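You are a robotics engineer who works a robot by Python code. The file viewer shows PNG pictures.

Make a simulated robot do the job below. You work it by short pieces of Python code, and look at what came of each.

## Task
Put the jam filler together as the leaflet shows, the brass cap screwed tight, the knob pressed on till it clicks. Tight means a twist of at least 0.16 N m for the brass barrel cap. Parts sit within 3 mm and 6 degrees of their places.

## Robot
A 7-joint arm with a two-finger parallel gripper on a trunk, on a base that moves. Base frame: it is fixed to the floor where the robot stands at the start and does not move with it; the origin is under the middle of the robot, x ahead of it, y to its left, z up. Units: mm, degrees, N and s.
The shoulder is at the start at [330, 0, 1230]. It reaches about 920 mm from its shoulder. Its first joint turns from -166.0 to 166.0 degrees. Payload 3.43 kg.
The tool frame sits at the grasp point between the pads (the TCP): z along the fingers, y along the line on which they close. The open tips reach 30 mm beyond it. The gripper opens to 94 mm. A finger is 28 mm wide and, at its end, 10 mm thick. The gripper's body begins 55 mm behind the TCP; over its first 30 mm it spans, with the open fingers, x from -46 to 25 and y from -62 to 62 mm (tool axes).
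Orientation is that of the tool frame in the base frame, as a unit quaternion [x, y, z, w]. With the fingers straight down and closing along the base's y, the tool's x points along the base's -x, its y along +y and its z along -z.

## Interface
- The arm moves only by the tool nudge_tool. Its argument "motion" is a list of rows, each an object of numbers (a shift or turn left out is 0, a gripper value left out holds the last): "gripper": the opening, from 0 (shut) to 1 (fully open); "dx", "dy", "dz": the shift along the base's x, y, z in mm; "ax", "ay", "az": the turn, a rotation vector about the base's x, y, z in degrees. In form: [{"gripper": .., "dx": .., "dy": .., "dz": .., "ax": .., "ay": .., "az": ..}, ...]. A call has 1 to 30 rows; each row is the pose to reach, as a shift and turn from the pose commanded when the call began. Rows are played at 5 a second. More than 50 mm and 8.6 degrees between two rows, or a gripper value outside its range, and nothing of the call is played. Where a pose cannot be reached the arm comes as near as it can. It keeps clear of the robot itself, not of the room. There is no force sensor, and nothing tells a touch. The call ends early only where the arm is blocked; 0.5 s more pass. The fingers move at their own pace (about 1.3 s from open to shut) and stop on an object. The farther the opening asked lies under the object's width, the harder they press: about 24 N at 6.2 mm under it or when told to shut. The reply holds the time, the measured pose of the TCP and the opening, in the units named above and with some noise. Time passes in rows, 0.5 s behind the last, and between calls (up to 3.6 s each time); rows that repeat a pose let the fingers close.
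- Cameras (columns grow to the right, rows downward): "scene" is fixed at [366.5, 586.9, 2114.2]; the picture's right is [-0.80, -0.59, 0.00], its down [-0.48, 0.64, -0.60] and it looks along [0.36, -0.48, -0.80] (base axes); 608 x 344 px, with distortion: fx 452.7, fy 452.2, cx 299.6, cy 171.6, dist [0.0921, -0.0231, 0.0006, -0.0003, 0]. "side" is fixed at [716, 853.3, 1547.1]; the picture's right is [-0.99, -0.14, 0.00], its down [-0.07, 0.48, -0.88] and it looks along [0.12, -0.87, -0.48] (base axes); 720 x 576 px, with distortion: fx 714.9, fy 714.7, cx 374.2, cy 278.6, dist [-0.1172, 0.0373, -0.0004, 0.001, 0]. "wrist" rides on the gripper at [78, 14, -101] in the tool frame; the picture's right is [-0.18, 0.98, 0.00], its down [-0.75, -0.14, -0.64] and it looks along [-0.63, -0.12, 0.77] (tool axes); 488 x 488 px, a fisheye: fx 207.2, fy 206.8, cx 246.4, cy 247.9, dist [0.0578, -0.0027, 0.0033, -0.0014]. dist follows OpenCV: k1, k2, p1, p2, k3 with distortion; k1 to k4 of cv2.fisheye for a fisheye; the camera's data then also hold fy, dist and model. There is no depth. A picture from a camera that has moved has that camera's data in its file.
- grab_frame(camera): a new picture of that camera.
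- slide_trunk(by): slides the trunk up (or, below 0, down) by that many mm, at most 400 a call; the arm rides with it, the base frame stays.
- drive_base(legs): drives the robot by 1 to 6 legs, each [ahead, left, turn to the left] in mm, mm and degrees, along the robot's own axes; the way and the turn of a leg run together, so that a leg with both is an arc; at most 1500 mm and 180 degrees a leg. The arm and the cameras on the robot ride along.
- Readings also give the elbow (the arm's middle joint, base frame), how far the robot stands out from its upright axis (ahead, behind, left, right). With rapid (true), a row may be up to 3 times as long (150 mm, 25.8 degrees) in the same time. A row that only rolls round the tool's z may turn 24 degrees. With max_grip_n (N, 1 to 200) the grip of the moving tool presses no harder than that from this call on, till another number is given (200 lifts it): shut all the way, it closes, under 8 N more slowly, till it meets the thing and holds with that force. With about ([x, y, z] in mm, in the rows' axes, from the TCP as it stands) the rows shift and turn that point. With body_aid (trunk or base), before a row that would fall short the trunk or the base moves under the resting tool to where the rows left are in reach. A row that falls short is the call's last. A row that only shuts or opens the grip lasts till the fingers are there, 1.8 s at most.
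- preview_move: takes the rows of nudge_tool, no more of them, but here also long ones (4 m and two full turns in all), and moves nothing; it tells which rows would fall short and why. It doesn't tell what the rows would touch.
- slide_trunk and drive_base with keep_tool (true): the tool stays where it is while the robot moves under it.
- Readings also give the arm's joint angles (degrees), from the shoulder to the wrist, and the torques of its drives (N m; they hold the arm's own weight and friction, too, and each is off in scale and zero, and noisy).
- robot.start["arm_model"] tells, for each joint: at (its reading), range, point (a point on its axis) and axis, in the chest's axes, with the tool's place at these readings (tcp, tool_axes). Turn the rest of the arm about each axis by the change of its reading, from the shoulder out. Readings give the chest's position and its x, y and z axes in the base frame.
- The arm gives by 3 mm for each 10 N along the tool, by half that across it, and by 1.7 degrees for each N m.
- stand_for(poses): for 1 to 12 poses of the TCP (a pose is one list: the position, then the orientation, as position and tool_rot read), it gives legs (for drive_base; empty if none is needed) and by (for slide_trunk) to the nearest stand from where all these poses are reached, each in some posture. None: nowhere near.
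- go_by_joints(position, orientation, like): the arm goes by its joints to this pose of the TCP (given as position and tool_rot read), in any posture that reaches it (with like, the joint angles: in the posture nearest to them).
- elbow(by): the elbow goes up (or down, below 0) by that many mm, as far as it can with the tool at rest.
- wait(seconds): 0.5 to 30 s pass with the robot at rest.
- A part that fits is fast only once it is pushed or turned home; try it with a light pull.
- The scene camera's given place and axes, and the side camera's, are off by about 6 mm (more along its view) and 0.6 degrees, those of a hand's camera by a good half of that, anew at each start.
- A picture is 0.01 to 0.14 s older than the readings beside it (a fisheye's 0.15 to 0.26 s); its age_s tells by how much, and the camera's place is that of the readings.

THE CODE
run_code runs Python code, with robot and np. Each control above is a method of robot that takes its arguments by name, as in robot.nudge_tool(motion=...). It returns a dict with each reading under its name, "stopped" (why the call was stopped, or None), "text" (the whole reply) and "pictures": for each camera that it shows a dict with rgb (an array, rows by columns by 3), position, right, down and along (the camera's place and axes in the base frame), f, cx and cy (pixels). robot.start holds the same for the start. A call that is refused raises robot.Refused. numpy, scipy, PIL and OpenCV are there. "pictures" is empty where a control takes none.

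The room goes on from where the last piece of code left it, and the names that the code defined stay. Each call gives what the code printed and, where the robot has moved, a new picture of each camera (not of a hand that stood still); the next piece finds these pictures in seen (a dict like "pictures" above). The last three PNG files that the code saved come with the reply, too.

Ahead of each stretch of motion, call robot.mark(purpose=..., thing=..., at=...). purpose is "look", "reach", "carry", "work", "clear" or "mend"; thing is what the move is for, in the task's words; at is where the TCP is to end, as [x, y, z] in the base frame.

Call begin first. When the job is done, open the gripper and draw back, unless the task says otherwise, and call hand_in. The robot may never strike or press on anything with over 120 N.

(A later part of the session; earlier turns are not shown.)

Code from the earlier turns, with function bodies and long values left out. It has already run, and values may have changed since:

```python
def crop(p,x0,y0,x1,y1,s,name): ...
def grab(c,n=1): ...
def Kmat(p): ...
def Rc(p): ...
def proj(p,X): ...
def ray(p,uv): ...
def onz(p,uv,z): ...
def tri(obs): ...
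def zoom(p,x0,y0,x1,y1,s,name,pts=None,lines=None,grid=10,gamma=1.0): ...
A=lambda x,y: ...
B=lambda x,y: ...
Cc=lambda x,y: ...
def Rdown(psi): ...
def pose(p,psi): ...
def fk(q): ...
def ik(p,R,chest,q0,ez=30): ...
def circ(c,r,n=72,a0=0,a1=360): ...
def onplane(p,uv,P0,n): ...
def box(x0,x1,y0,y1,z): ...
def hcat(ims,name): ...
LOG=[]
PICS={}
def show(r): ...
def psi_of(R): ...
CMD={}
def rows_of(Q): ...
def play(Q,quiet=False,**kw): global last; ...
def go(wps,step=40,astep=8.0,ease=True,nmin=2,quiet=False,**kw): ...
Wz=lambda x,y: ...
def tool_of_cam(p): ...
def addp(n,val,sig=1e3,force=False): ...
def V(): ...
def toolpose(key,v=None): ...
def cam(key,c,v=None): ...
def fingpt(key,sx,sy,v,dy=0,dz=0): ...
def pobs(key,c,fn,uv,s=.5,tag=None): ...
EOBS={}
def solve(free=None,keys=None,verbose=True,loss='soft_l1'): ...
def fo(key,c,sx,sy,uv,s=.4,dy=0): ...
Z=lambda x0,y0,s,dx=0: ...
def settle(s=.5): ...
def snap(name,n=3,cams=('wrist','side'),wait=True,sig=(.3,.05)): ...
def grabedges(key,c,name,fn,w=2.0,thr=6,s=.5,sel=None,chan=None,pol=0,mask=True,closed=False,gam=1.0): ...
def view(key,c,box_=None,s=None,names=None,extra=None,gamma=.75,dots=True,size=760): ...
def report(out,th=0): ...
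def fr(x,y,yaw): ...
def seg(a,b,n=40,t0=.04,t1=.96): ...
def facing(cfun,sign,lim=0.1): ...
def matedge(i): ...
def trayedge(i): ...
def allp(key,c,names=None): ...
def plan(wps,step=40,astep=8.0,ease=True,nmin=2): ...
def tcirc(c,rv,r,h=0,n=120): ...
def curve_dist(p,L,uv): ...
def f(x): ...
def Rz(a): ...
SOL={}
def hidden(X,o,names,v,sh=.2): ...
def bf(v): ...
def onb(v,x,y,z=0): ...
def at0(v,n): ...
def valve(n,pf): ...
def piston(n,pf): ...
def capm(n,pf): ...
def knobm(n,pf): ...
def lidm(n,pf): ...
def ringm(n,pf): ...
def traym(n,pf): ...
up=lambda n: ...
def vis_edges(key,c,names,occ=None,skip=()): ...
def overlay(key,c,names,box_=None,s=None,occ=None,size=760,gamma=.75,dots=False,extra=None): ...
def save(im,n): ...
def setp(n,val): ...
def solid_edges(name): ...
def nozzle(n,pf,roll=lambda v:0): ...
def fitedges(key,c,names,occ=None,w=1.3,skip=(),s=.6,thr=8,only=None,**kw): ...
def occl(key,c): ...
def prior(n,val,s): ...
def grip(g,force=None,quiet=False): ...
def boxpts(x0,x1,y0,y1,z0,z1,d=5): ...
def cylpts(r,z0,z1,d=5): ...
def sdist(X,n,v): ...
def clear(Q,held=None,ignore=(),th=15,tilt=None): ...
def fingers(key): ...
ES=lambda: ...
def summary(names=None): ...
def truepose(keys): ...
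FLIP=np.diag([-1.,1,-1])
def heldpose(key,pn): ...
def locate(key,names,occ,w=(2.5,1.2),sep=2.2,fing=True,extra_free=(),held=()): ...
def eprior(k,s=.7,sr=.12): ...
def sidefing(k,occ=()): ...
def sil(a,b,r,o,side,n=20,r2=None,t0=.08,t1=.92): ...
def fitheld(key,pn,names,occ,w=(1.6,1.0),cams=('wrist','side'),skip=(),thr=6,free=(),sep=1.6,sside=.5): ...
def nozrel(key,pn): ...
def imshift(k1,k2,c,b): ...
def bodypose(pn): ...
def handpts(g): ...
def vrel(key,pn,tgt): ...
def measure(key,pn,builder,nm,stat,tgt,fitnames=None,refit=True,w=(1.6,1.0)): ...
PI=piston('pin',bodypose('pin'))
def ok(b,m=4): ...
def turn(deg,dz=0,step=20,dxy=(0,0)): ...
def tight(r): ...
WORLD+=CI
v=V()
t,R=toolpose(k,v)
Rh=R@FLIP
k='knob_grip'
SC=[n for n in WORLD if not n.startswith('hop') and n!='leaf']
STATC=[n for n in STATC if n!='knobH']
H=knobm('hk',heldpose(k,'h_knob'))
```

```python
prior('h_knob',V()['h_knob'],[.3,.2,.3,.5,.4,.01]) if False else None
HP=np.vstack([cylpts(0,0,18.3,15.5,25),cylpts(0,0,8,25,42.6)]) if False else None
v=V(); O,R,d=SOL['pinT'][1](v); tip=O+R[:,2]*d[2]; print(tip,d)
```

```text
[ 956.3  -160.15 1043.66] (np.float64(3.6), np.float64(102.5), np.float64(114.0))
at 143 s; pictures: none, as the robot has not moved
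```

```python
HP=np.vstack([cylpts(18.3,15.5,25),cylpts(8,25,42.6)])
Q=plan([([788,-388,970],-105,0),([845,-310,1070],-72,0),([935,-188,1112],-30,0),([955.8,-160.6,1104],-24,0),([956.0,-160.4,1093],-24,0)],step=36)
b=clear(Q,HP); ok(b,3)
robot.mark(purpose='carry',thing='knob',at=[956.0,-160.3,1075])
r=play(Q)
prior('h_knob',[0,.44,-42.6,-.2,-.05,0],[.3,.15,.3,.4,.4,.01])
STATC=['mat','boss','lip','barrel','lidD','ring','valveD','valveS','frame','capin']
e,H=measure('knob_pre','h_knob',knobm,'hk',STATC,tip)
k='knob_pre'
hcat([overlay(k,'wrist',H+PI+['capin'],[205,165,285,260],7,occ=SC+H+fingers(k),dots=True),overlay(k,'side',H+PI+['capin'],[293,200,338,275],10,occ=SC+H+fingers(k),dots=True),zoom(PICS[k]['side'],293,200,338,275,10,None,gamma=.7)],'a.png')
```

```text
rows 15 clearance: held-mat 5.0@0.2, held-pinT 7.9@15.0
every row is in reach
{'stopped': None, 't': 146.4, 'position': [953.9, -160.0, 1093.6], 'tool_rot': [0.209, 0.978, 0.003, 0.001], 'finger_gap': 36.3, 'joint angles': [48.0, 95.6, -83.9, 90.5, 95.7, -95.7, 67.2], 'joint torques': [0.11, 17.88, 10.75, 1.45, -0.96, 0.0, 0.23], 'elbow': [642.6, -311.1, 1261.8]}
cmd [ 956.  -160.4 1093. ] -24.0 err [-2.1  0.4  0.6] rot err [ 0.31 -0.18 -0.13]
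tool by cam [ 953.17 -160.31 1092.96] - cmd [-2.83  0.09 -0.04] - reading [-0.33 -0.11 -0.24] rot [ 0.13 -0.24 -0.19] gap 36.3
knob_pre 384 e [-0.96  0.36  0.74  0.09 -0.02  0.08] +- [0.22 0.17 0.21 0.05 0.06 0.04]
knob_pre [ 952.31 -159.49 1093.71] -reading [-1.19  0.71  0.51] -cam [-0.85  0.82  0.74] -cmd [-3.69  0.91  0.71] rot-cmd [ 0.22 -0.26 -0.11]
h_knob [  0.06   0.45 -42.92  -0.25   0.03  -0.  ] +- [0.18 0.11 0.19 0.28 0.28 0.01]
bottom - target [-3.66  0.75  7.12] tilt (x,y) deg [-0.13 -0.  ]
at 147 s; pictures: scene, wrist, side, a.png
```

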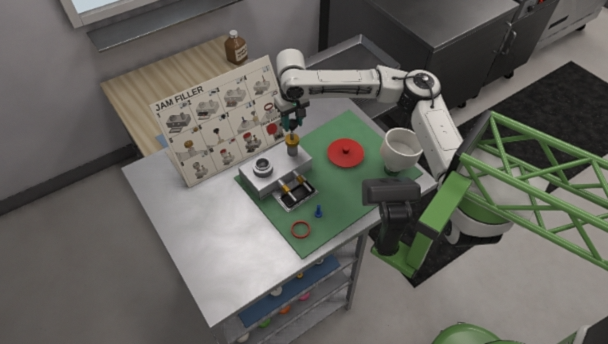

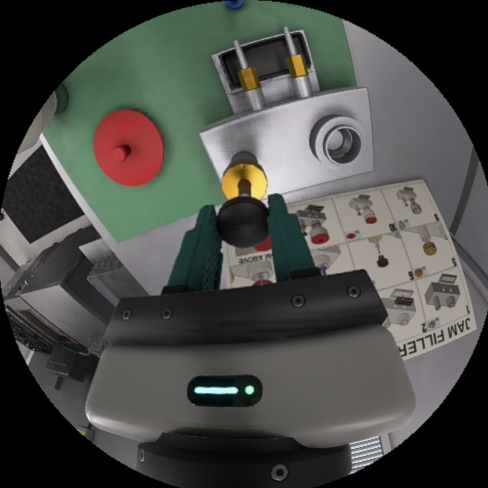

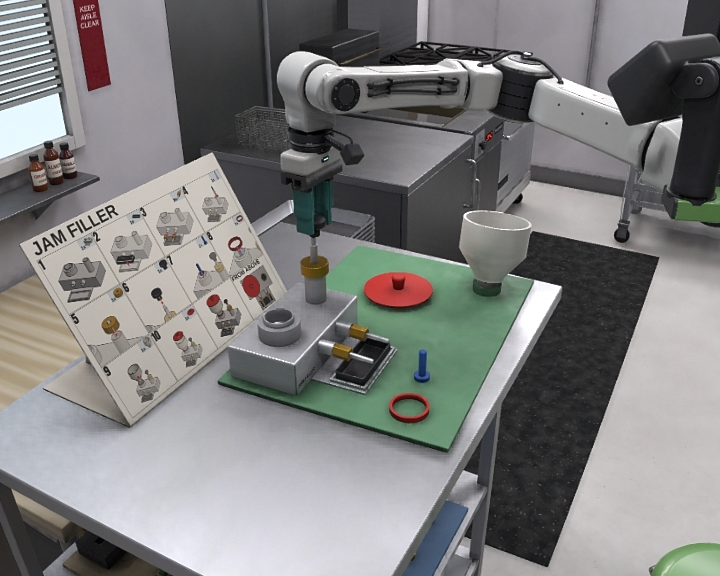

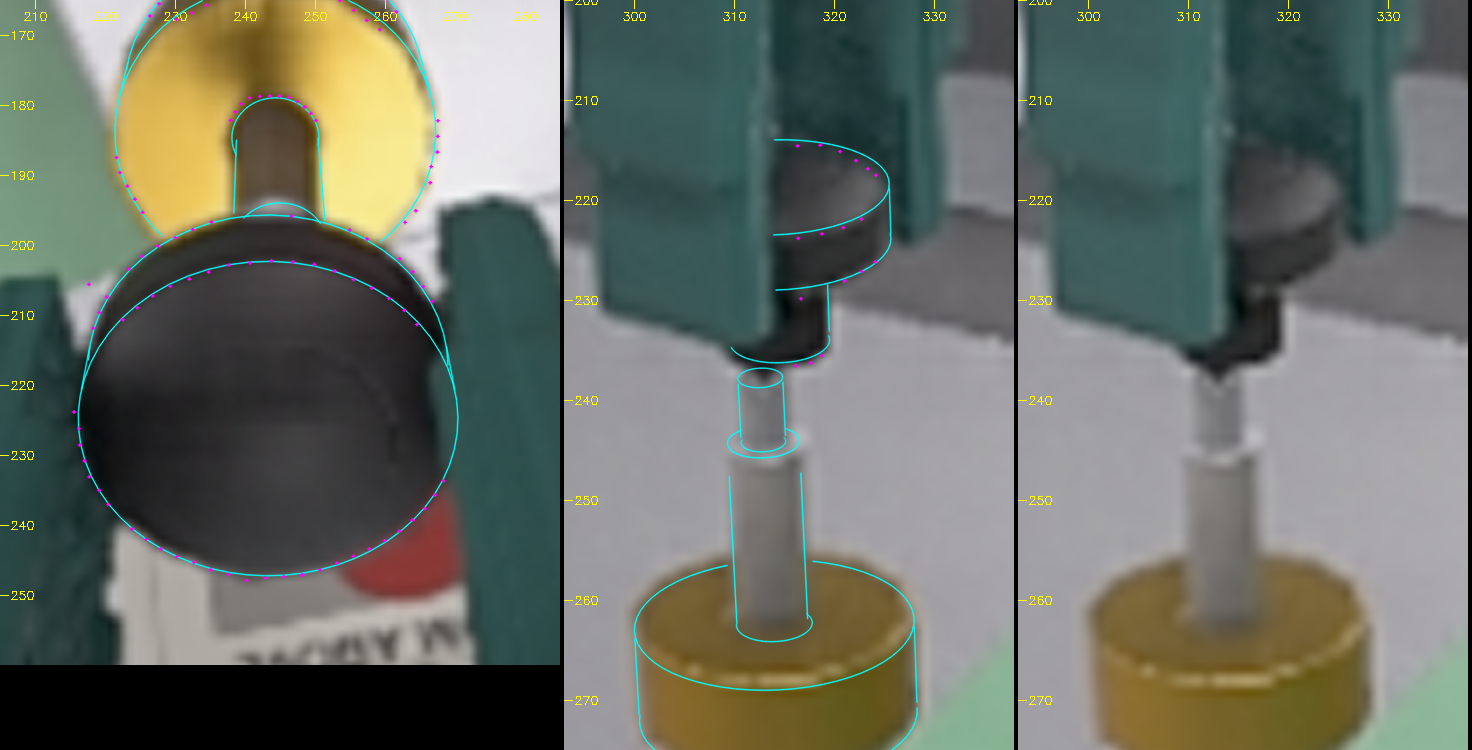

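```python
k='cap_rel'; eprior(k); locate(k,STATC,SC+fingers(k))
prior('pin',[60.02,-69.73,59.2,0,0,0],[1,1,.2,1,1,.01])
for kk in('pin',):
    for o in [o for o in EOBS if o[2].startswith('pin')]: del EOBS[o]
Hk=knobm('hk',heldpose('knob_pre','h_knob'))
for w in(1.5,1.0):
    n=fitedges('cap_rel','wrist',['pinR','pinT'],SC+fingers('cap_rel'),w=w,thr=5,sep=1.2,mask=False)
    n+=fitedges('knob_hi','side',['pinR','pinT'],SC,w=w,thr=4,sep=1.0,mask=False)
    n+=fitedges('knob_at','side',['pinR','pinT'],SC,w=w,thr=4,sep=1.0,mask=False)
    n+=fitedges('knob_pre','wrist',['pinR'],SC+Hk+fingers('knob_pre'),w=w,thr=5,sep=1.2,mask=False)
    print(n); solve(free=['pin'],keys=['cap_rel','knob_hi','knob_at','knob_pre'])
v=V(); O,R,d=SOL['pinT'][1](v); tip=O+R[:,2]*d[2]; print(tip)
hcat([overlay('cap_rel','wrist',['pinR','pinT','capin'],[210,180,290,295],7,occ=SC,dots=True),overlay('knob_hi','side',PI+['capin'],[298,230,330,275],16,occ=SC,dots=True)],'a.png')
e=vrel('knob_pre','h_knob',tip)
```

```text
cap_rel 423 e [-1.43 -0.83 -0.76 -0.09 -0.08 -0.09] +- [0.1  0.07 0.1  0.04 0.05 0.03]
cap_rel [ 953.95 -162.27 1010.8 ] -reading [-0.55  0.53 -0.7 ] -cam [-1.15 -0.45 -0.76] -cmd [-1.75 -1.36 -0.3 ] rot-cmd [-0.09 -0.17 -0.06]
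132
pin [ 59.92 -69.82  59.18  -0.1    0.12  -0.  ] +- [0.6  0.58 0.18 0.33 0.34 0.01]
133
pin [ 59.77 -69.83  59.18  -0.14   0.19  -0.  ] +- [0.6  0.58 0.17 0.33 0.34 0.01]
[ 955.97 -160.18 1043.64]
bottom - target [-3.33  0.78  7.15] tilt (x,y) deg [-0.13 -0.  ]
at 147 s; pictures: a.png
```

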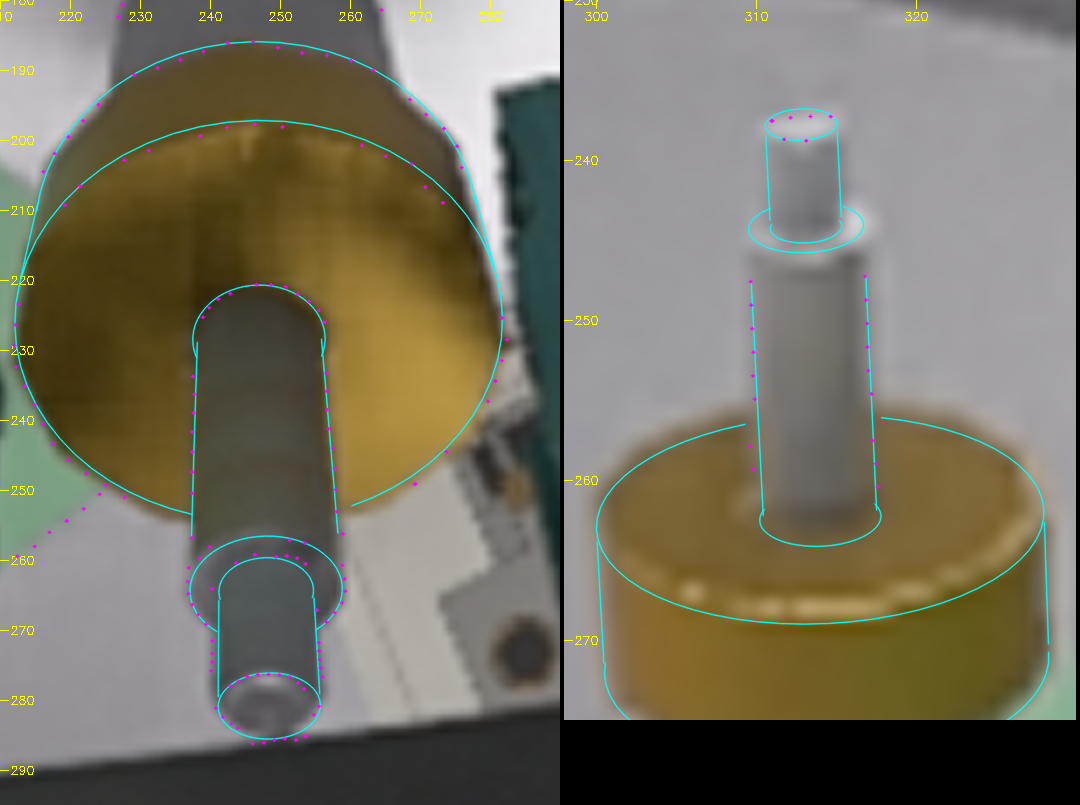

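```python
p=CMD['p']+np.array([3.2,-.8,-5.0])
r=play([np.r_[CMD['p']+[2.2,-.55,-2.5],-24,0],np.r_[p,-24,0]])
prior('h_knob',V()['h_knob'],[.2,.12,.2,.3,.3,.01])
e,H=measure('knob_a','h_knob',knobm,'hk',STATC,tip)
k='knob_a'
hcat([overlay(k,'side',H+PI+['capin'],[293,205,338,265],12,occ=SC+H+fingers(k),dots=True),zoom(PICS[k]['side'],293,205,338,265,12,None,gamma=.7)],'a.png')
```

```text
{'stopped': None, 't': 147.5, 'position': [957.0, -161.3, 1087.5], 'tool_rot': [0.209, 0.978, 0.003, 0.0], 'finger_gap': 36.3, 'joint angles': [47.5, 95.1, -84.3, 89.4, 95.1, -95.4, 66.5], 'joint torques': [-0.77, 18.59, 10.86, 0.84, -0.91, -0.22, 0.14], 'elbow': [647.9, -306.4, 1257.3]}
cmd [ 959.2 -161.2 1088. ] -24.0 err [-2.2 -0.1 -0.5] rot err [ 0.34 -0.07 -0.13]
tool by cam [ 958.92 -160.76 1088.24] - cmd [-0.28  0.44  0.24] - reading [1.92 0.54 0.74] rot [ 0.26 -0.22 -0.08] gap 36.3
knob_a 401 e [-2.03 -0.81  0.12 -0.03 -0.03 -0.06] +- [0.21 0.16 0.19 0.05 0.06 0.04]
knob_a [ 957.   -161.1  1088.36] -reading [-0.    0.2   0.86] -cam [-1.92 -0.35  0.12] -cmd [-2.2   0.1   0.36] rot-cmd [ 0.23 -0.25 -0.14]
h_knob [  0.08   0.44 -42.94  -0.32   0.03  -0.  ] +- [0.14 0.09 0.16 0.23 0.23 0.01]
bottom - target [ 1.36 -0.84  1.78] tilt (x,y) deg [-0.09  0.05]
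at 148 s; pictures: scene, wrist, side, a.png
```

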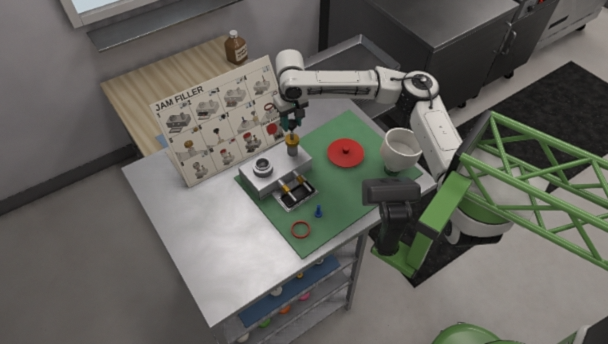

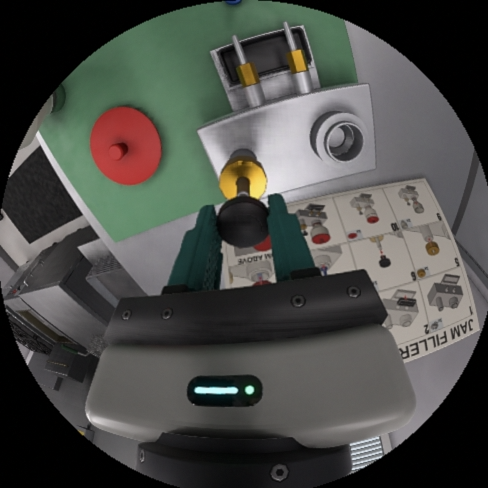

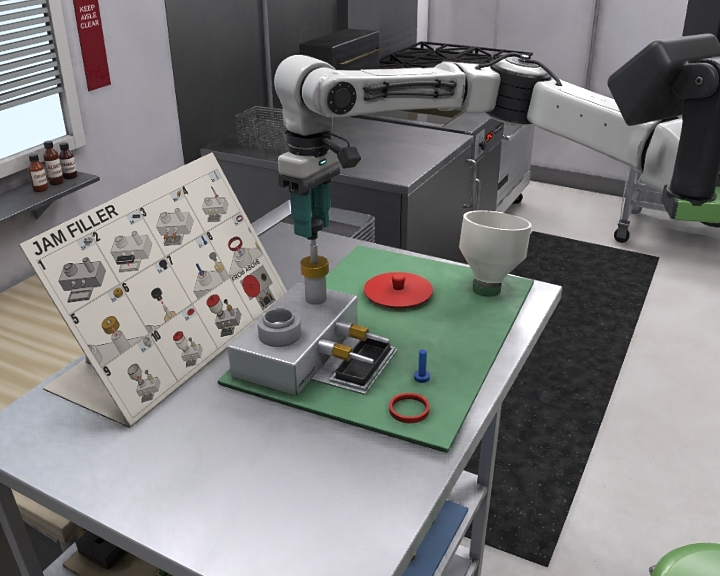

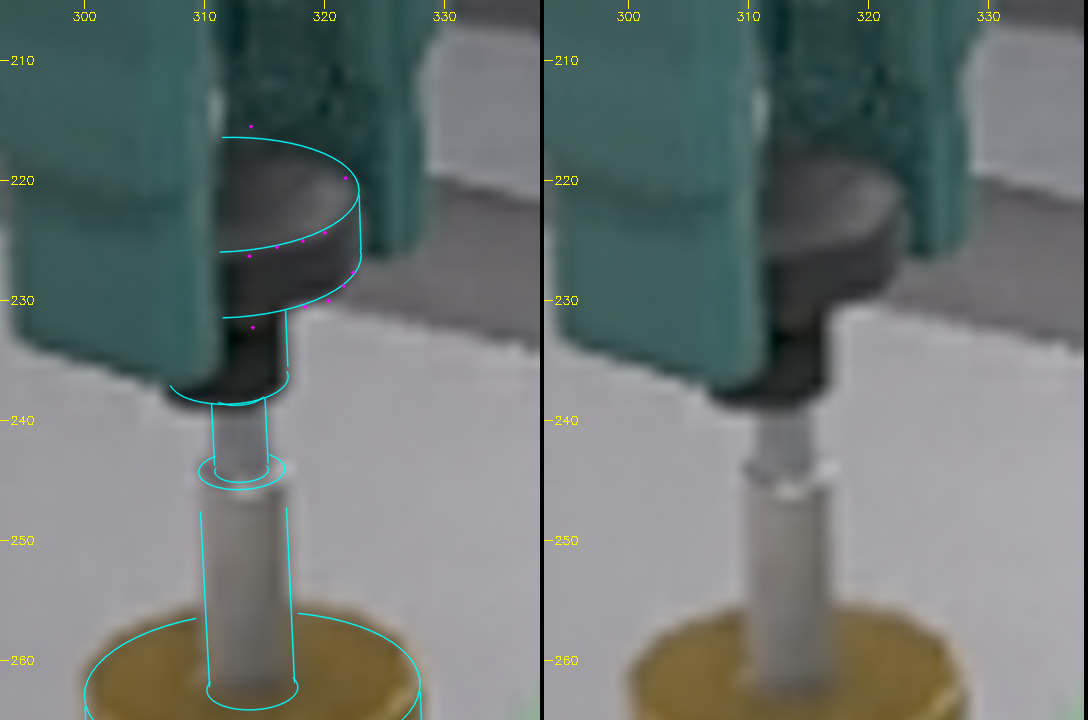

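```python
p=CMD['p']+np.array([-1.2,.75,0])
r=play([np.r_[p+[0,0,-.5],-24,0],np.r_[p+[0,0,-2],-24,0],np.r_[p+[0,0,-4],-24,0],np.r_[p+[0,0,-6],-24,0]])
prior('h_knob',V()['h_knob'],[.3,.12,.3,.5,.5,.01])
e,H=measure('knob_b','h_knob',knobm,'hk',STATC,tip)
k='knob_b'
hcat([overlay(k,'side',H+PI+['capin'],[293,205,338,265],12,occ=SC+H+fingers(k),dots=True),zoom(PICS[k]['side'],293,205,338,265,12,None,gamma=.7)],'a.png')
```

```text
{'stopped': None, 't': 149.1, 'position': [957.5, -161.7, 1080.0], 'tool_rot': [0.209, 0.978, 0.003, 0.0], 'finger_gap': 36.3, 'joint angles': [47.6, 94.4, -84.7, 89.7, 94.5, -95.0, 66.6], 'joint torques': [-0.77, 17.97, 11.31, 1.22, -1.1, -0.14, 0.18], 'elbow': [647.4, -309.1, 1251.8]}
cmd [ 958.   -160.45 1082.  ] -24.0 err [-0.5  -1.25 -2.  ] rot err [ 0.34 -0.07 -0.13]
tool by cam [ 957.74 -161.12 1080.26] - cmd [-0.26 -0.67 -1.74] - reading [0.24 0.58 0.26] rot [ 0.2  -0.2  -0.13] gap 36.3
knob_b 406 e [-1.17 -0.43  0.77  0.06  0.02  0.  ] +- [0.2  0.14 0.18 0.04 0.06 0.04]
knob_b [ 956.68 -161.09 1081.04] -reading [-0.82  0.61  1.04] -cam [-1.06  0.03  0.78] -cmd [-1.32 -0.64 -0.96] rot-cmd [ 0.26 -0.17 -0.13]
h_knob [  0.1    0.43 -43.02  -0.34   0.08  -0.  ] +- [0.19 0.1  0.19 0.29 0.31 0.01]
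bottom - target [ 0.99 -0.81 -5.62] tilt (x,y) deg [0.04 0.01]
at 150 s; pictures: scene, wrist, side, a.png
```

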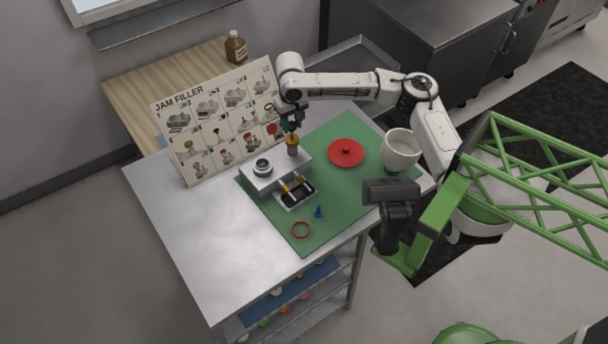

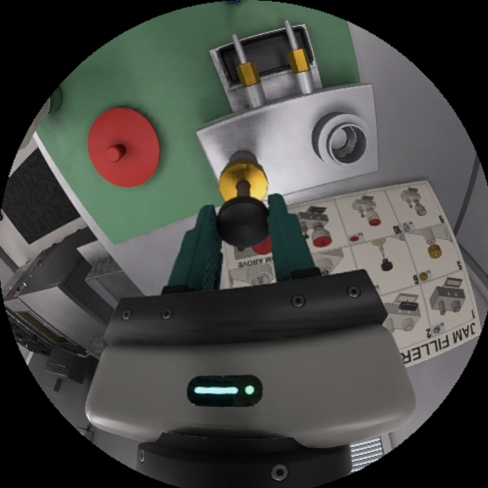

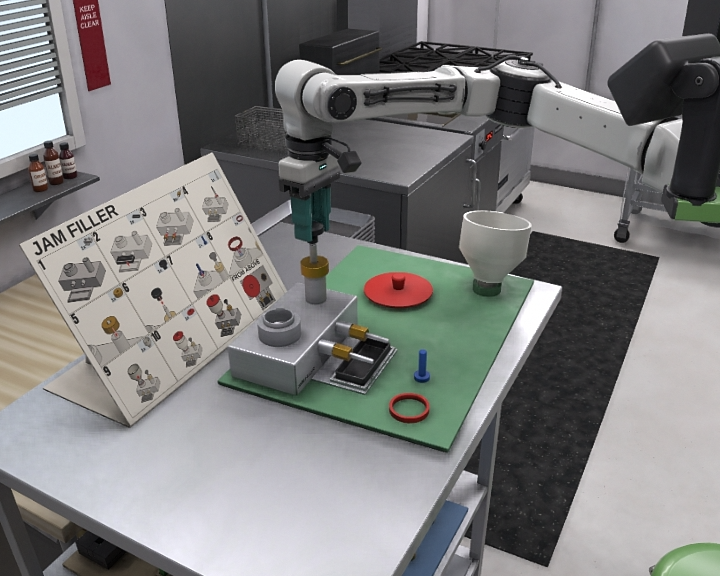

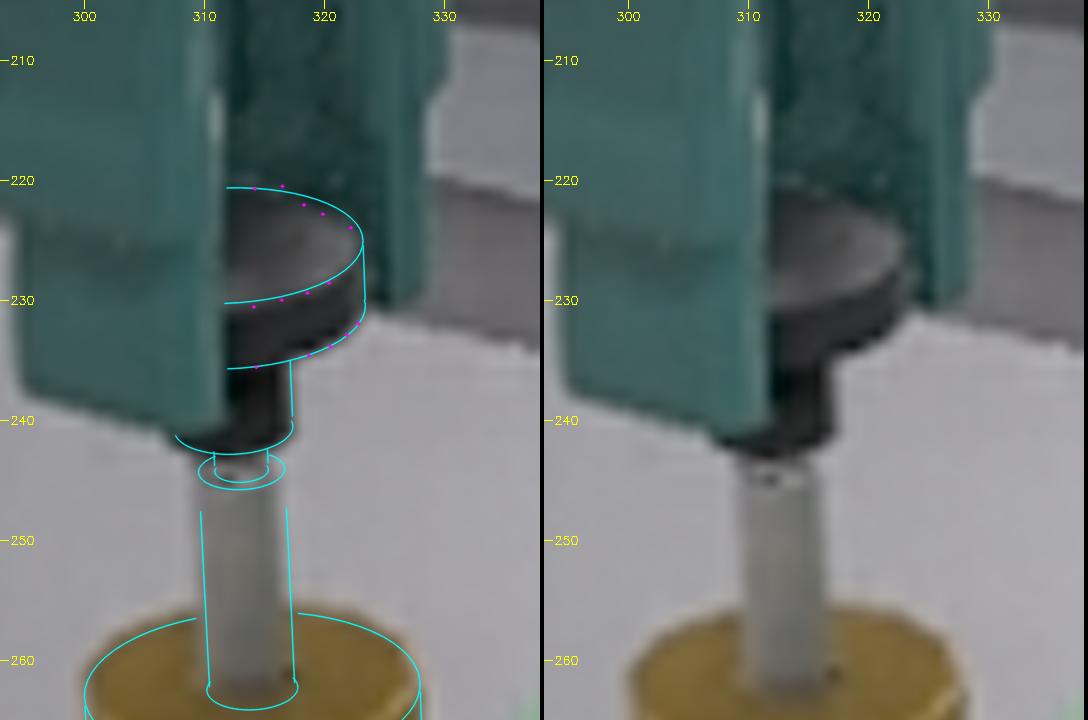

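```python
robot.mark(purpose='work',thing='knob',at=[956.0,-160.3,1074.5])
p=CMD['p']+np.array([-.8,.5,0])
def st(r): print('cmd z %.1f'%CMD['p'][2],'pos',r['position'],'err',np.round(np.array(r['position'])-CMD['p'],1),'tq',r['joint torques'],'gap',r['finger_gap'])
r=play([np.r_[p+[0,0,-z],-24,0] for z in(2,4,6,8)],quiet=True); st(r)
prior('h_knob',V()['h_knob'],[.3,.12,1,.5,.5,.01])
e,H=measure('knob_c','h_knob',knobm,'hk',STATC,tip); st(LOG[-1][1])
k='knob_c'
hcat([overlay(k,'side',H+PI+['capin'],[293,205,338,265],12,occ=SC+H+fingers(k),dots=True),zoom(PICS[k]['side'],293,205,338,265,12,None,gamma=.7)],'a.png')
```

```text
cmd z 1074.0 pos [958.1, -160.4, 1075.7] err [ 0.9 -0.4  1.7] tq [-0.98, 16.08, 8.04, 0.73, -0.97, 0.2, 0.2] gap 36.3
tool by cam [ 959.35 -160.43 1076.57] - cmd [ 2.15 -0.48  2.57] - reading [1.35 0.07 0.87] rot [ 0.24 -0.23 -0.2 ] gap 36.3
knob_c 405 e [-2.91 -0.32  0.03  0.05  0.11  0.08] +- [0.2  0.14 0.17 0.04 0.06 0.04]
knob_c [ 956.54 -160.29 1076.61] -reading [-1.46  0.21  0.91] -cam [-2.81  0.14  0.04] -cmd [-0.66 -0.34  2.61] rot-cmd [ 0.29 -0.12 -0.13]
h_knob [  0.16   0.39 -43.32  -0.22   0.34  -0.  ] +- [0.2  0.1  0.25 0.29 0.31 0.01]
bottom - target [  0.86  -0.06 -10.35] tilt (x,y) deg [ 0.28 -0.22]
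cmd z 1074.0 pos [958.0, -160.5, 1075.7] err [ 0.8 -0.5  1.7] tq [0.07, 16.26, 8.6, 1.07, -0.96, 0.04, 0.18] gap 36.3
at 151 s; pictures: scene, wrist, side, a.png
```

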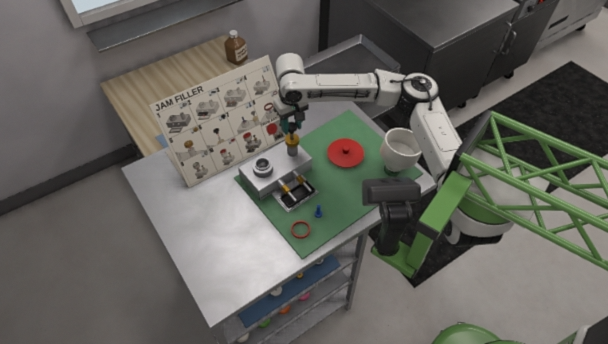

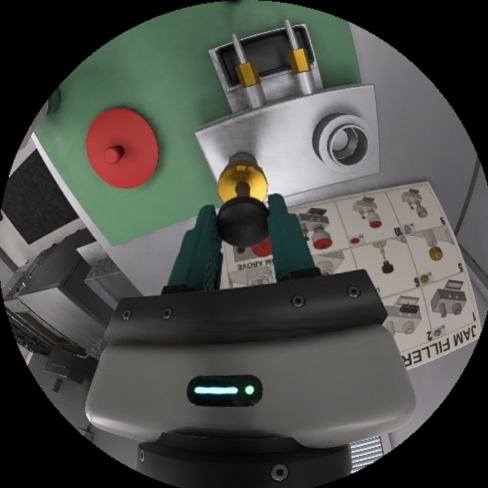

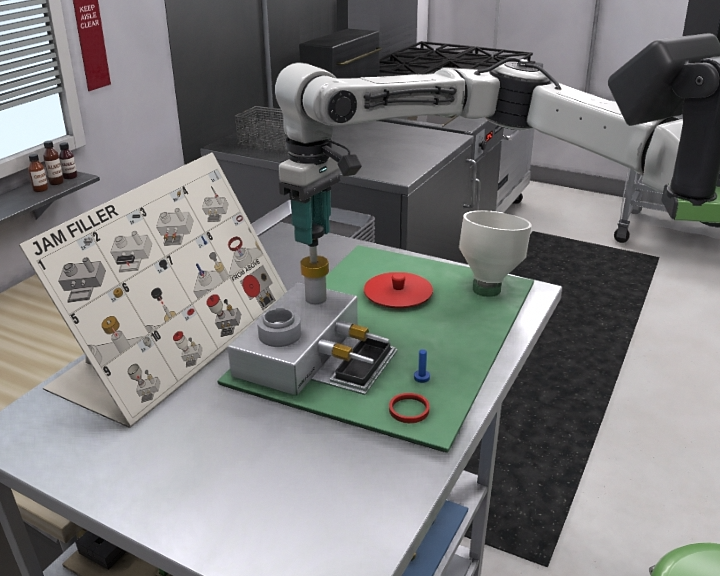

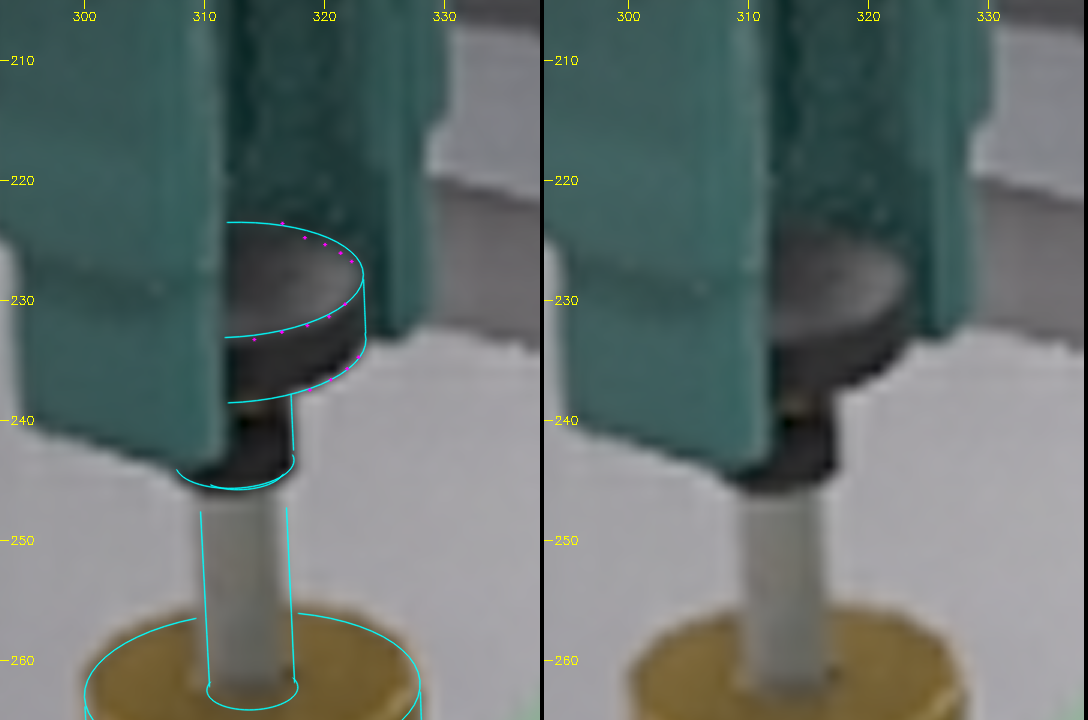

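```python
p=CMD['p']+np.array([-.4,0,0])
r=play([np.r_[p+[0,0,-z],-24,0] for z in(1.3,2.6,4)],quiet=True); st(r)
prior('h_knob',V()['h_knob'],[.3,.12,1,.5,.5,.01])
e,H=measure('knob_d','h_knob',knobm,'hk',STATC,tip); st(LOG[-1][1])
print(imshift('knob_c','knob_d','wrist',[222,197,265,250]), imshift('knob_c','knob_d','side',[308,228,326,252]),imshift('p0','knob_d','side',[225,300,300,398]))
k='knob_d'
hcat([overlay(k,'side',H+PI+['capin'],[293,205,338,265],12,occ=SC+H+fingers(k),dots=True),zoom(PICS[k]['side'],293,205,338,265,12,None,gamma=.7)],'a.png')
```

```text
cmd z 1070.0 pos [958.1, -160.4, 1075.7] err [ 1.3 -0.4  5.7] tq [-1.22, 14.04, 7.28, 1.44, -0.67, 0.22, 0.17] gap 36.3
tool by cam [ 959.4  -160.46 1076.53] - cmd [ 2.6  -0.51  6.53] - reading [1.3  0.04 0.83] rot [ 0.17 -0.32 -0.21] gap 36.3
knob_d 407 e [-2.99 -0.35 -0.    0.05  0.05  0.06] +- [0.19 0.14 0.17 0.04 0.06 0.04]
knob_d [ 956.52 -160.35 1076.53] -reading [-1.58  0.15  0.83] -cam [-2.88  0.11  0.  ] -cmd [-0.28 -0.4   6.53] rot-cmd [ 0.22 -0.27 -0.15]
h_knob [  0.12   0.37 -43.38  -0.24   0.5   -0.  ] +- [0.2  0.1  0.25 0.29 0.31 0.01]
bottom - target [  0.91  -0.17 -10.49] tilt (x,y) deg [ 0.29 -0.21]
cmd z 1070.0 pos [958.1, -160.5, 1075.7] err [ 1.3 -0.5  5.7] tq [-0.95, 14.07, 7.16, 1.7, -0.75, 0.25, 0.16] gap 36.3
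[-0.03 -0.02] [-0.09  0.01] [ 0.01 -0.01]
at 152 s; pictures: scene, wrist, side, a.png
```

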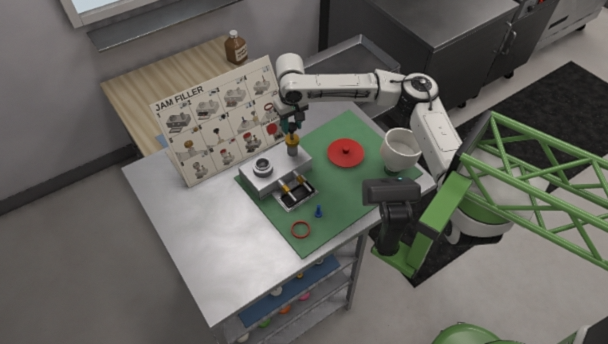

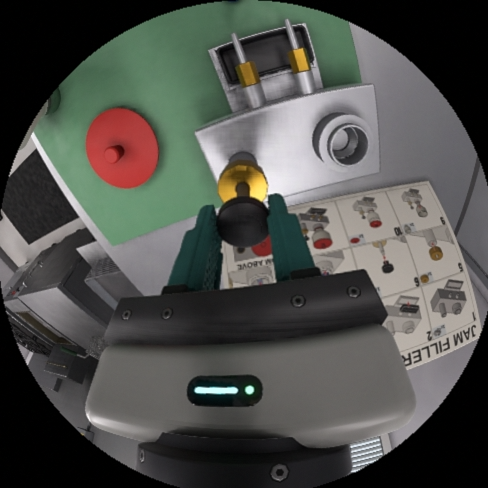

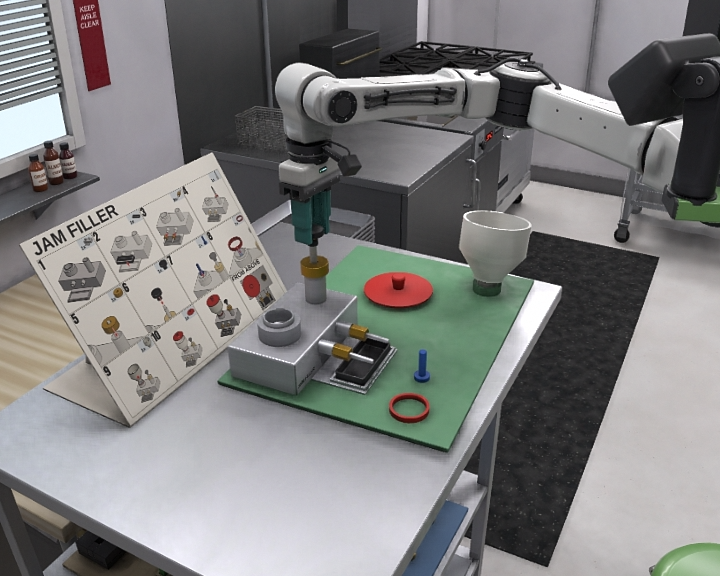

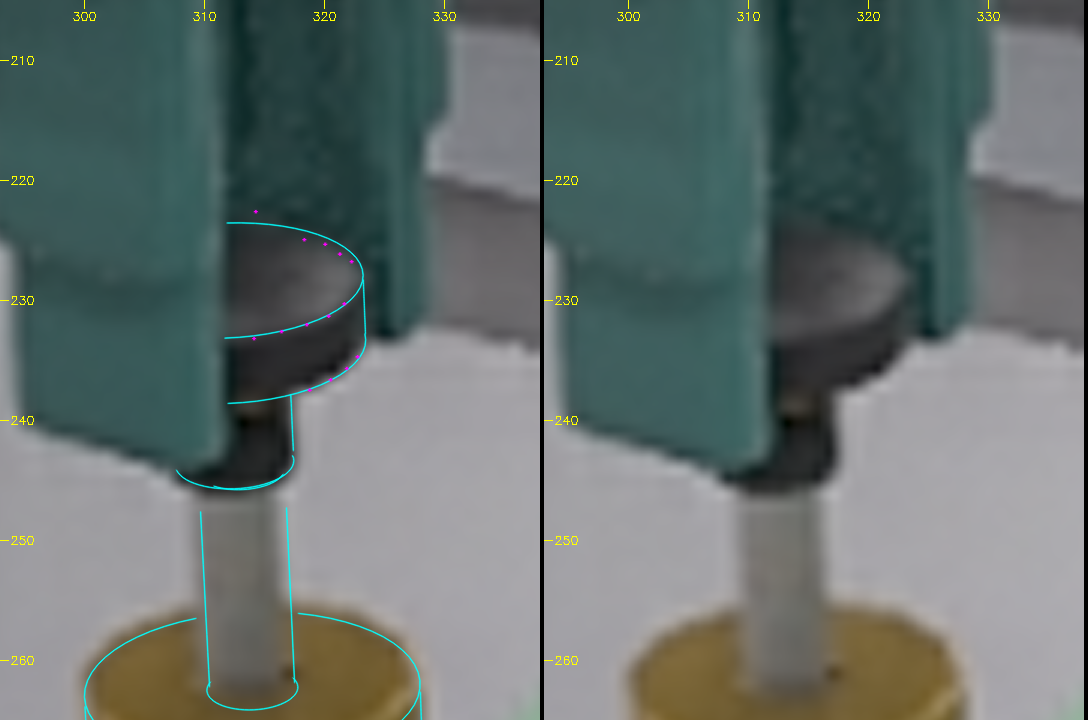

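```python
p=CMD['p']+np.array([0,0,0])
r=play([np.r_[p+[0,0,-z],-24,0] for z in(1.5,3,4.5)],quiet=True); st(r)
prior('h_knob',V()['h_knob'],[.3,.12,1,.5,.5,.01])
e,H=measure('knob_e','h_knob',knobm,'hk',STATC,tip); st(LOG[-1][1])
print(imshift('knob_c','knob_e','wrist',[222,197,265,250]), imshift('knob_c','knob_e','side',[308,228,326,252]),imshift('p0','knob_e','side',[225,300,300,398]))
k='knob_e'
hcat([overlay(k,'side',H+PI+['capin'],[293,205,338,265],12,occ=SC+H+fingers(k),dots=True),zoom(PICS[k]['side'],293,205,338,265,12,None,gamma=.7)],'a.png')
```

```text
cmd z 1065.5 pos [957.9, -160.2, 1075.5] err [ 1.1 -0.2 10. ] tq [-0.75, 10.21, 2.97, 2.43, -0.01, 0.36, 0.2] gap 36.3
tool by cam [ 957.95 -159.67 1076.09] - cmd [ 1.15  0.28 10.59] - reading [0.15 0.43 0.59] rot [-0.02 -0.51 -0.2 ] gap 36.3
knob_e 409 e [-1.72 -0.73  0.21  0.07 -0.01  0.02] +- [0.19 0.14 0.17 0.04 0.06 0.04]
knob_e [ 956.33 -159.94 1076.3 ] -reading [-1.47  0.16  0.8 ] -cam [-1.62 -0.27  0.21] -cmd [-0.47  0.01 10.8 ] rot-cmd [ 0.05 -0.52 -0.18]
h_knob [  0.06   0.35 -43.35  -0.3    0.62  -0.  ] +- [0.2  0.1  0.26 0.29 0.31 0.01]
bottom - target [  0.85   0.11 -10.69] tilt (x,y) deg [ 0.16 -0.03]
cmd z 1065.5 pos [957.8, -160.1, 1075.5] err [ 1.  -0.1 10. ] tq [-1.74, 10.65, 3.51, 1.85, 0.14, 0.27, 0.16] gap 36.3
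[-0.01  0.01] [0.03 0.15] [ 0.03 -0.02]
at 154 s; pictures: scene, wrist, side, a.png
```

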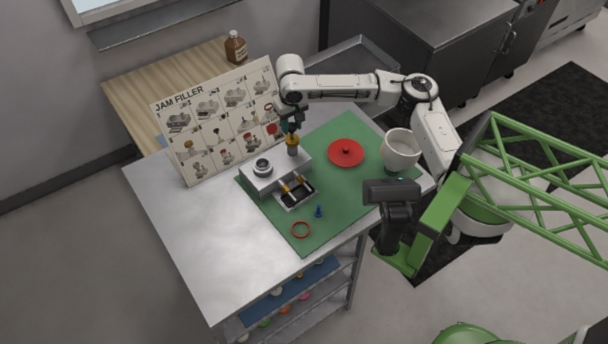

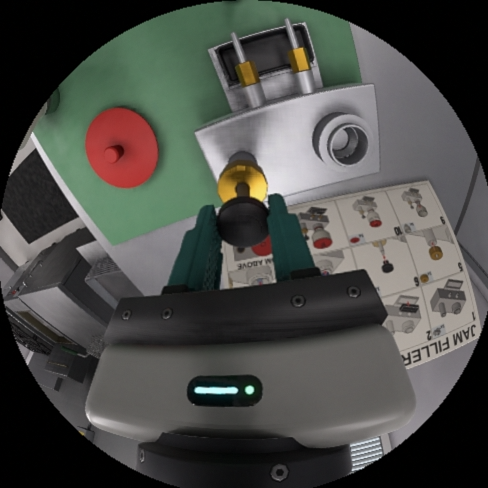

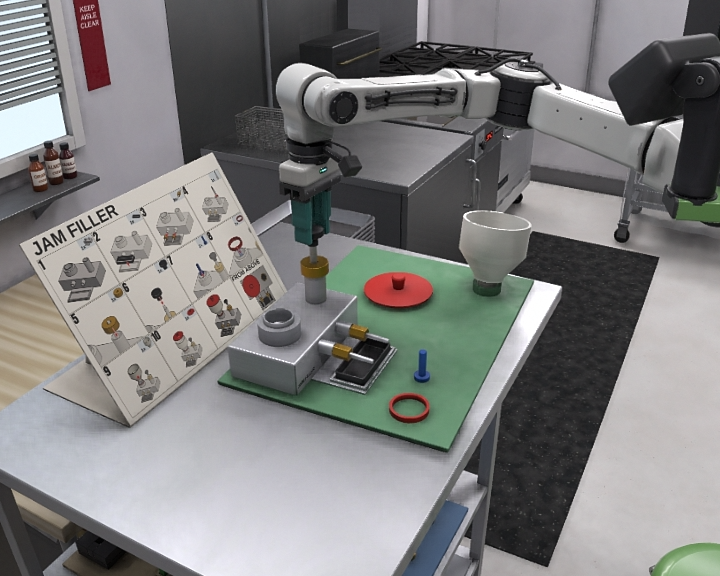

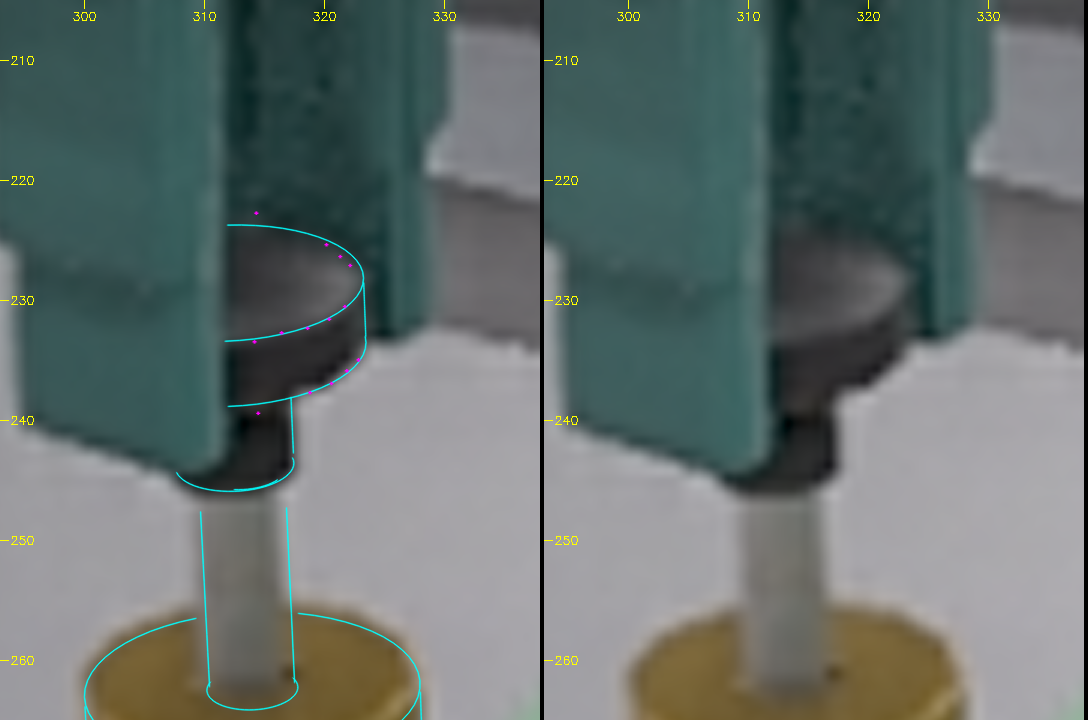

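```python
p=np.array([956.6,-160.1,0])
r=play([np.r_[p+[0,0,z],-24,0] for z in(1072,1078,1082,1085)],quiet=True); st(r)
prior('h_knob',V()['h_knob'],[.3,.12,1,.5,.5,.01])
e,H=measure('knob_f','h_knob',knobm,'hk',STATC,tip); st(LOG[-1][1])
k='knob_f'
hcat([overlay(k,'side',H+PI+['capin'],[293,205,338,265],10,occ=SC+H+fingers(k),dots=True),zoom(PICS[k]['side'],293,205,338,265,10,None,gamma=.7),zoom(PICS['knob_a']['side'],293,205,338,265,10,None,gamma=.7)],'a.png')
hcat([zoom(PICS[k]['wrist'],215,160,275,215,10,None,gamma=.7),zoom(PICS['knob_a']['wrist'],215,160,275,215,10,None,gamma=.7)],'b.png')
```

```text
cmd z 1085.0 pos [955.6, -160.3, 1086.1] err [-1.  -0.2  1.1] tq [-0.24, 18.77, 11.25, 1.38, -0.71, -0.33, 0.2] gap 36.3
tool by cam [ 956.13 -159.81 1085.33] - cmd [-0.47  0.29  0.33] - reading [ 0.53  0.69 -0.87] rot [ 0.08 -0.52 -0.12] gap 36.3
knob_f 402 e [-1.33 -0.61  0.2   0.08 -0.02 -0.05] +- [0.2  0.15 0.18 0.04 0.06 0.04]
knob_f [ 954.9  -159.97 1085.53] -reading [-0.7   0.53 -0.67] -cam [-1.22 -0.15  0.2 ] -cmd [-1.7   0.13  0.53] rot-cmd [ 0.16 -0.55 -0.17]
h_knob [  0.06   0.35 -43.32  -0.41   0.65  -0.  ] +- [0.2  0.1  0.25 0.29 0.31 0.01]
bottom - target [-0.56  0.17 -1.42] tilt (x,y) deg [ 0.22 -0.06]
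cmd z 1085.0 pos [955.6, -160.5, 1086.2] err [-1.  -0.4  1.2] tq [-0.95, 18.2, 10.75, 1.3, -0.73, -0.27, 0.23] gap 36.3
at 155 s; pictures: scene, wrist, side, a.png, b.png
```

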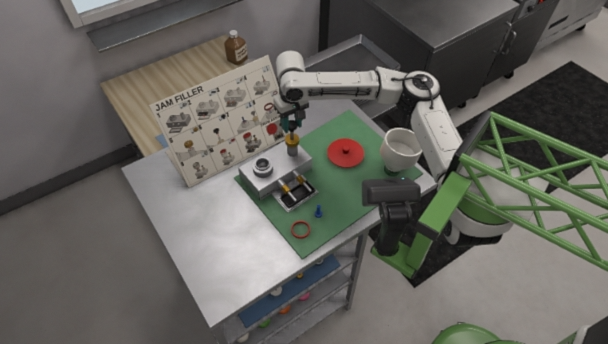

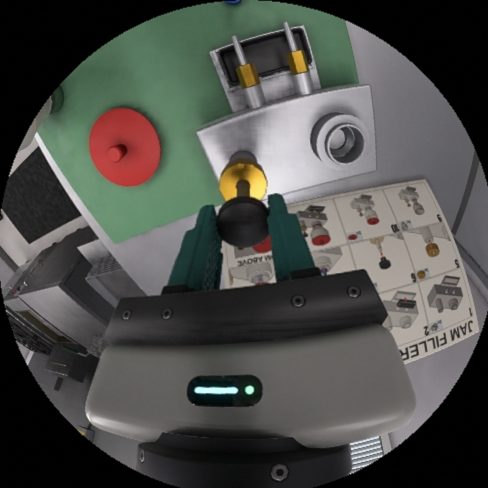

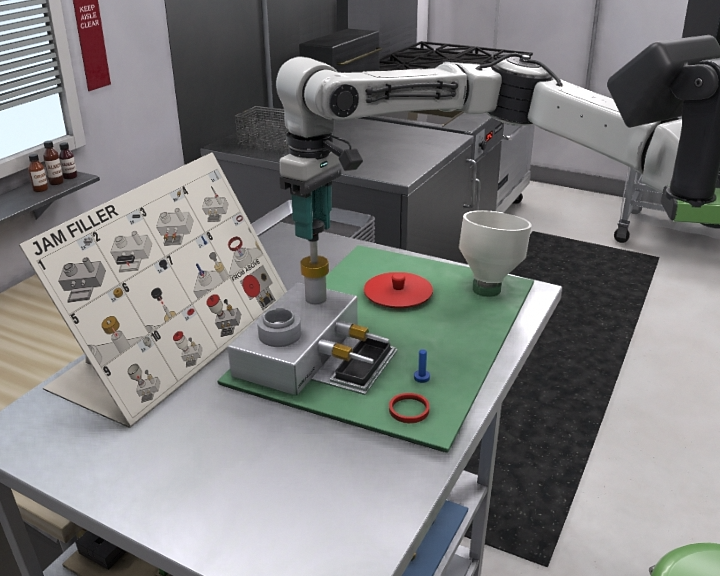

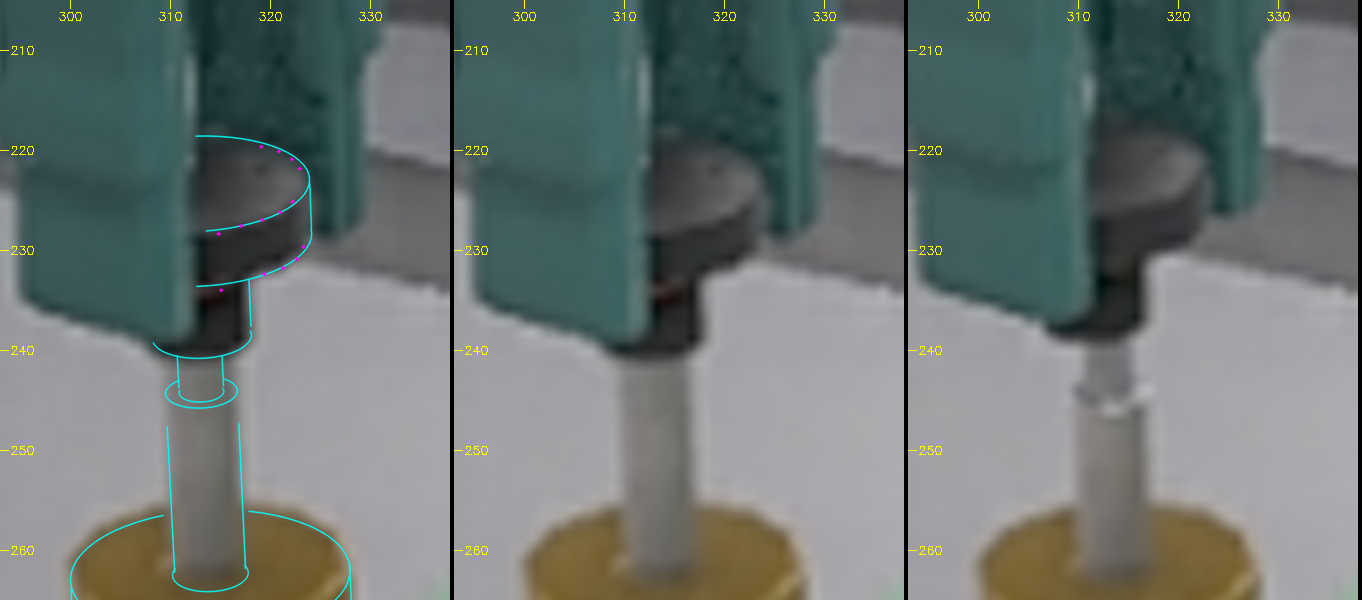

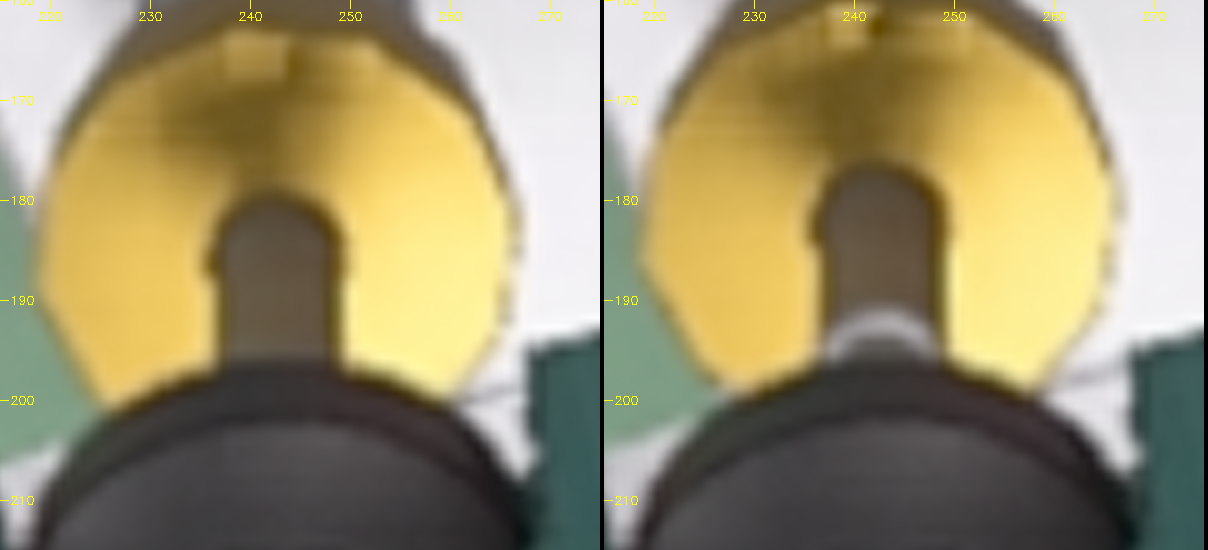

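```python
sk=onb(V(),60.08,50.03,0) if True else None
print(sk)
ims=[]
for k in ['knob_f','pist_pre','cap_rel','cap_h','cap_c','cap_f']:
    p=cam(k,'wrist'); q=proj(p,np.array([[sk[0],sk[1],955.]]))[0]; print(k,q,p['position'])
    x,y=int(q[0]),int(q[1]); h=34 if k in('knob_f','pist_pre') else 46
    ims.append(zoom(PICS[k]['wrist'],x-h,y-h,x+h,y+h,250/h,None,gamma=.8))
hcat(ims[:3],'a.png'); hcat(ims[3:],'b.png')
```

```text
[988.76 -45.17 870.47]
knob_f [343.2  142.87] [ 890.16 -114.36 1184.79]
pist_pre [337.55 152.99] [ 883.77 -124.48 1210.52]
cap_rel [366.69 106.79] [ 913.91  -94.32 1110.31]
cap_h [160.12  68.73] [1012.97 -103.51 1113.84]
cap_c [204.59 278.8 ] [ 966.23 -238.11 1120.05]
cap_f [157.37 255.84] [1004.59 -222.23 1116.94]
at 155 s; pictures: a.png, b.png
```

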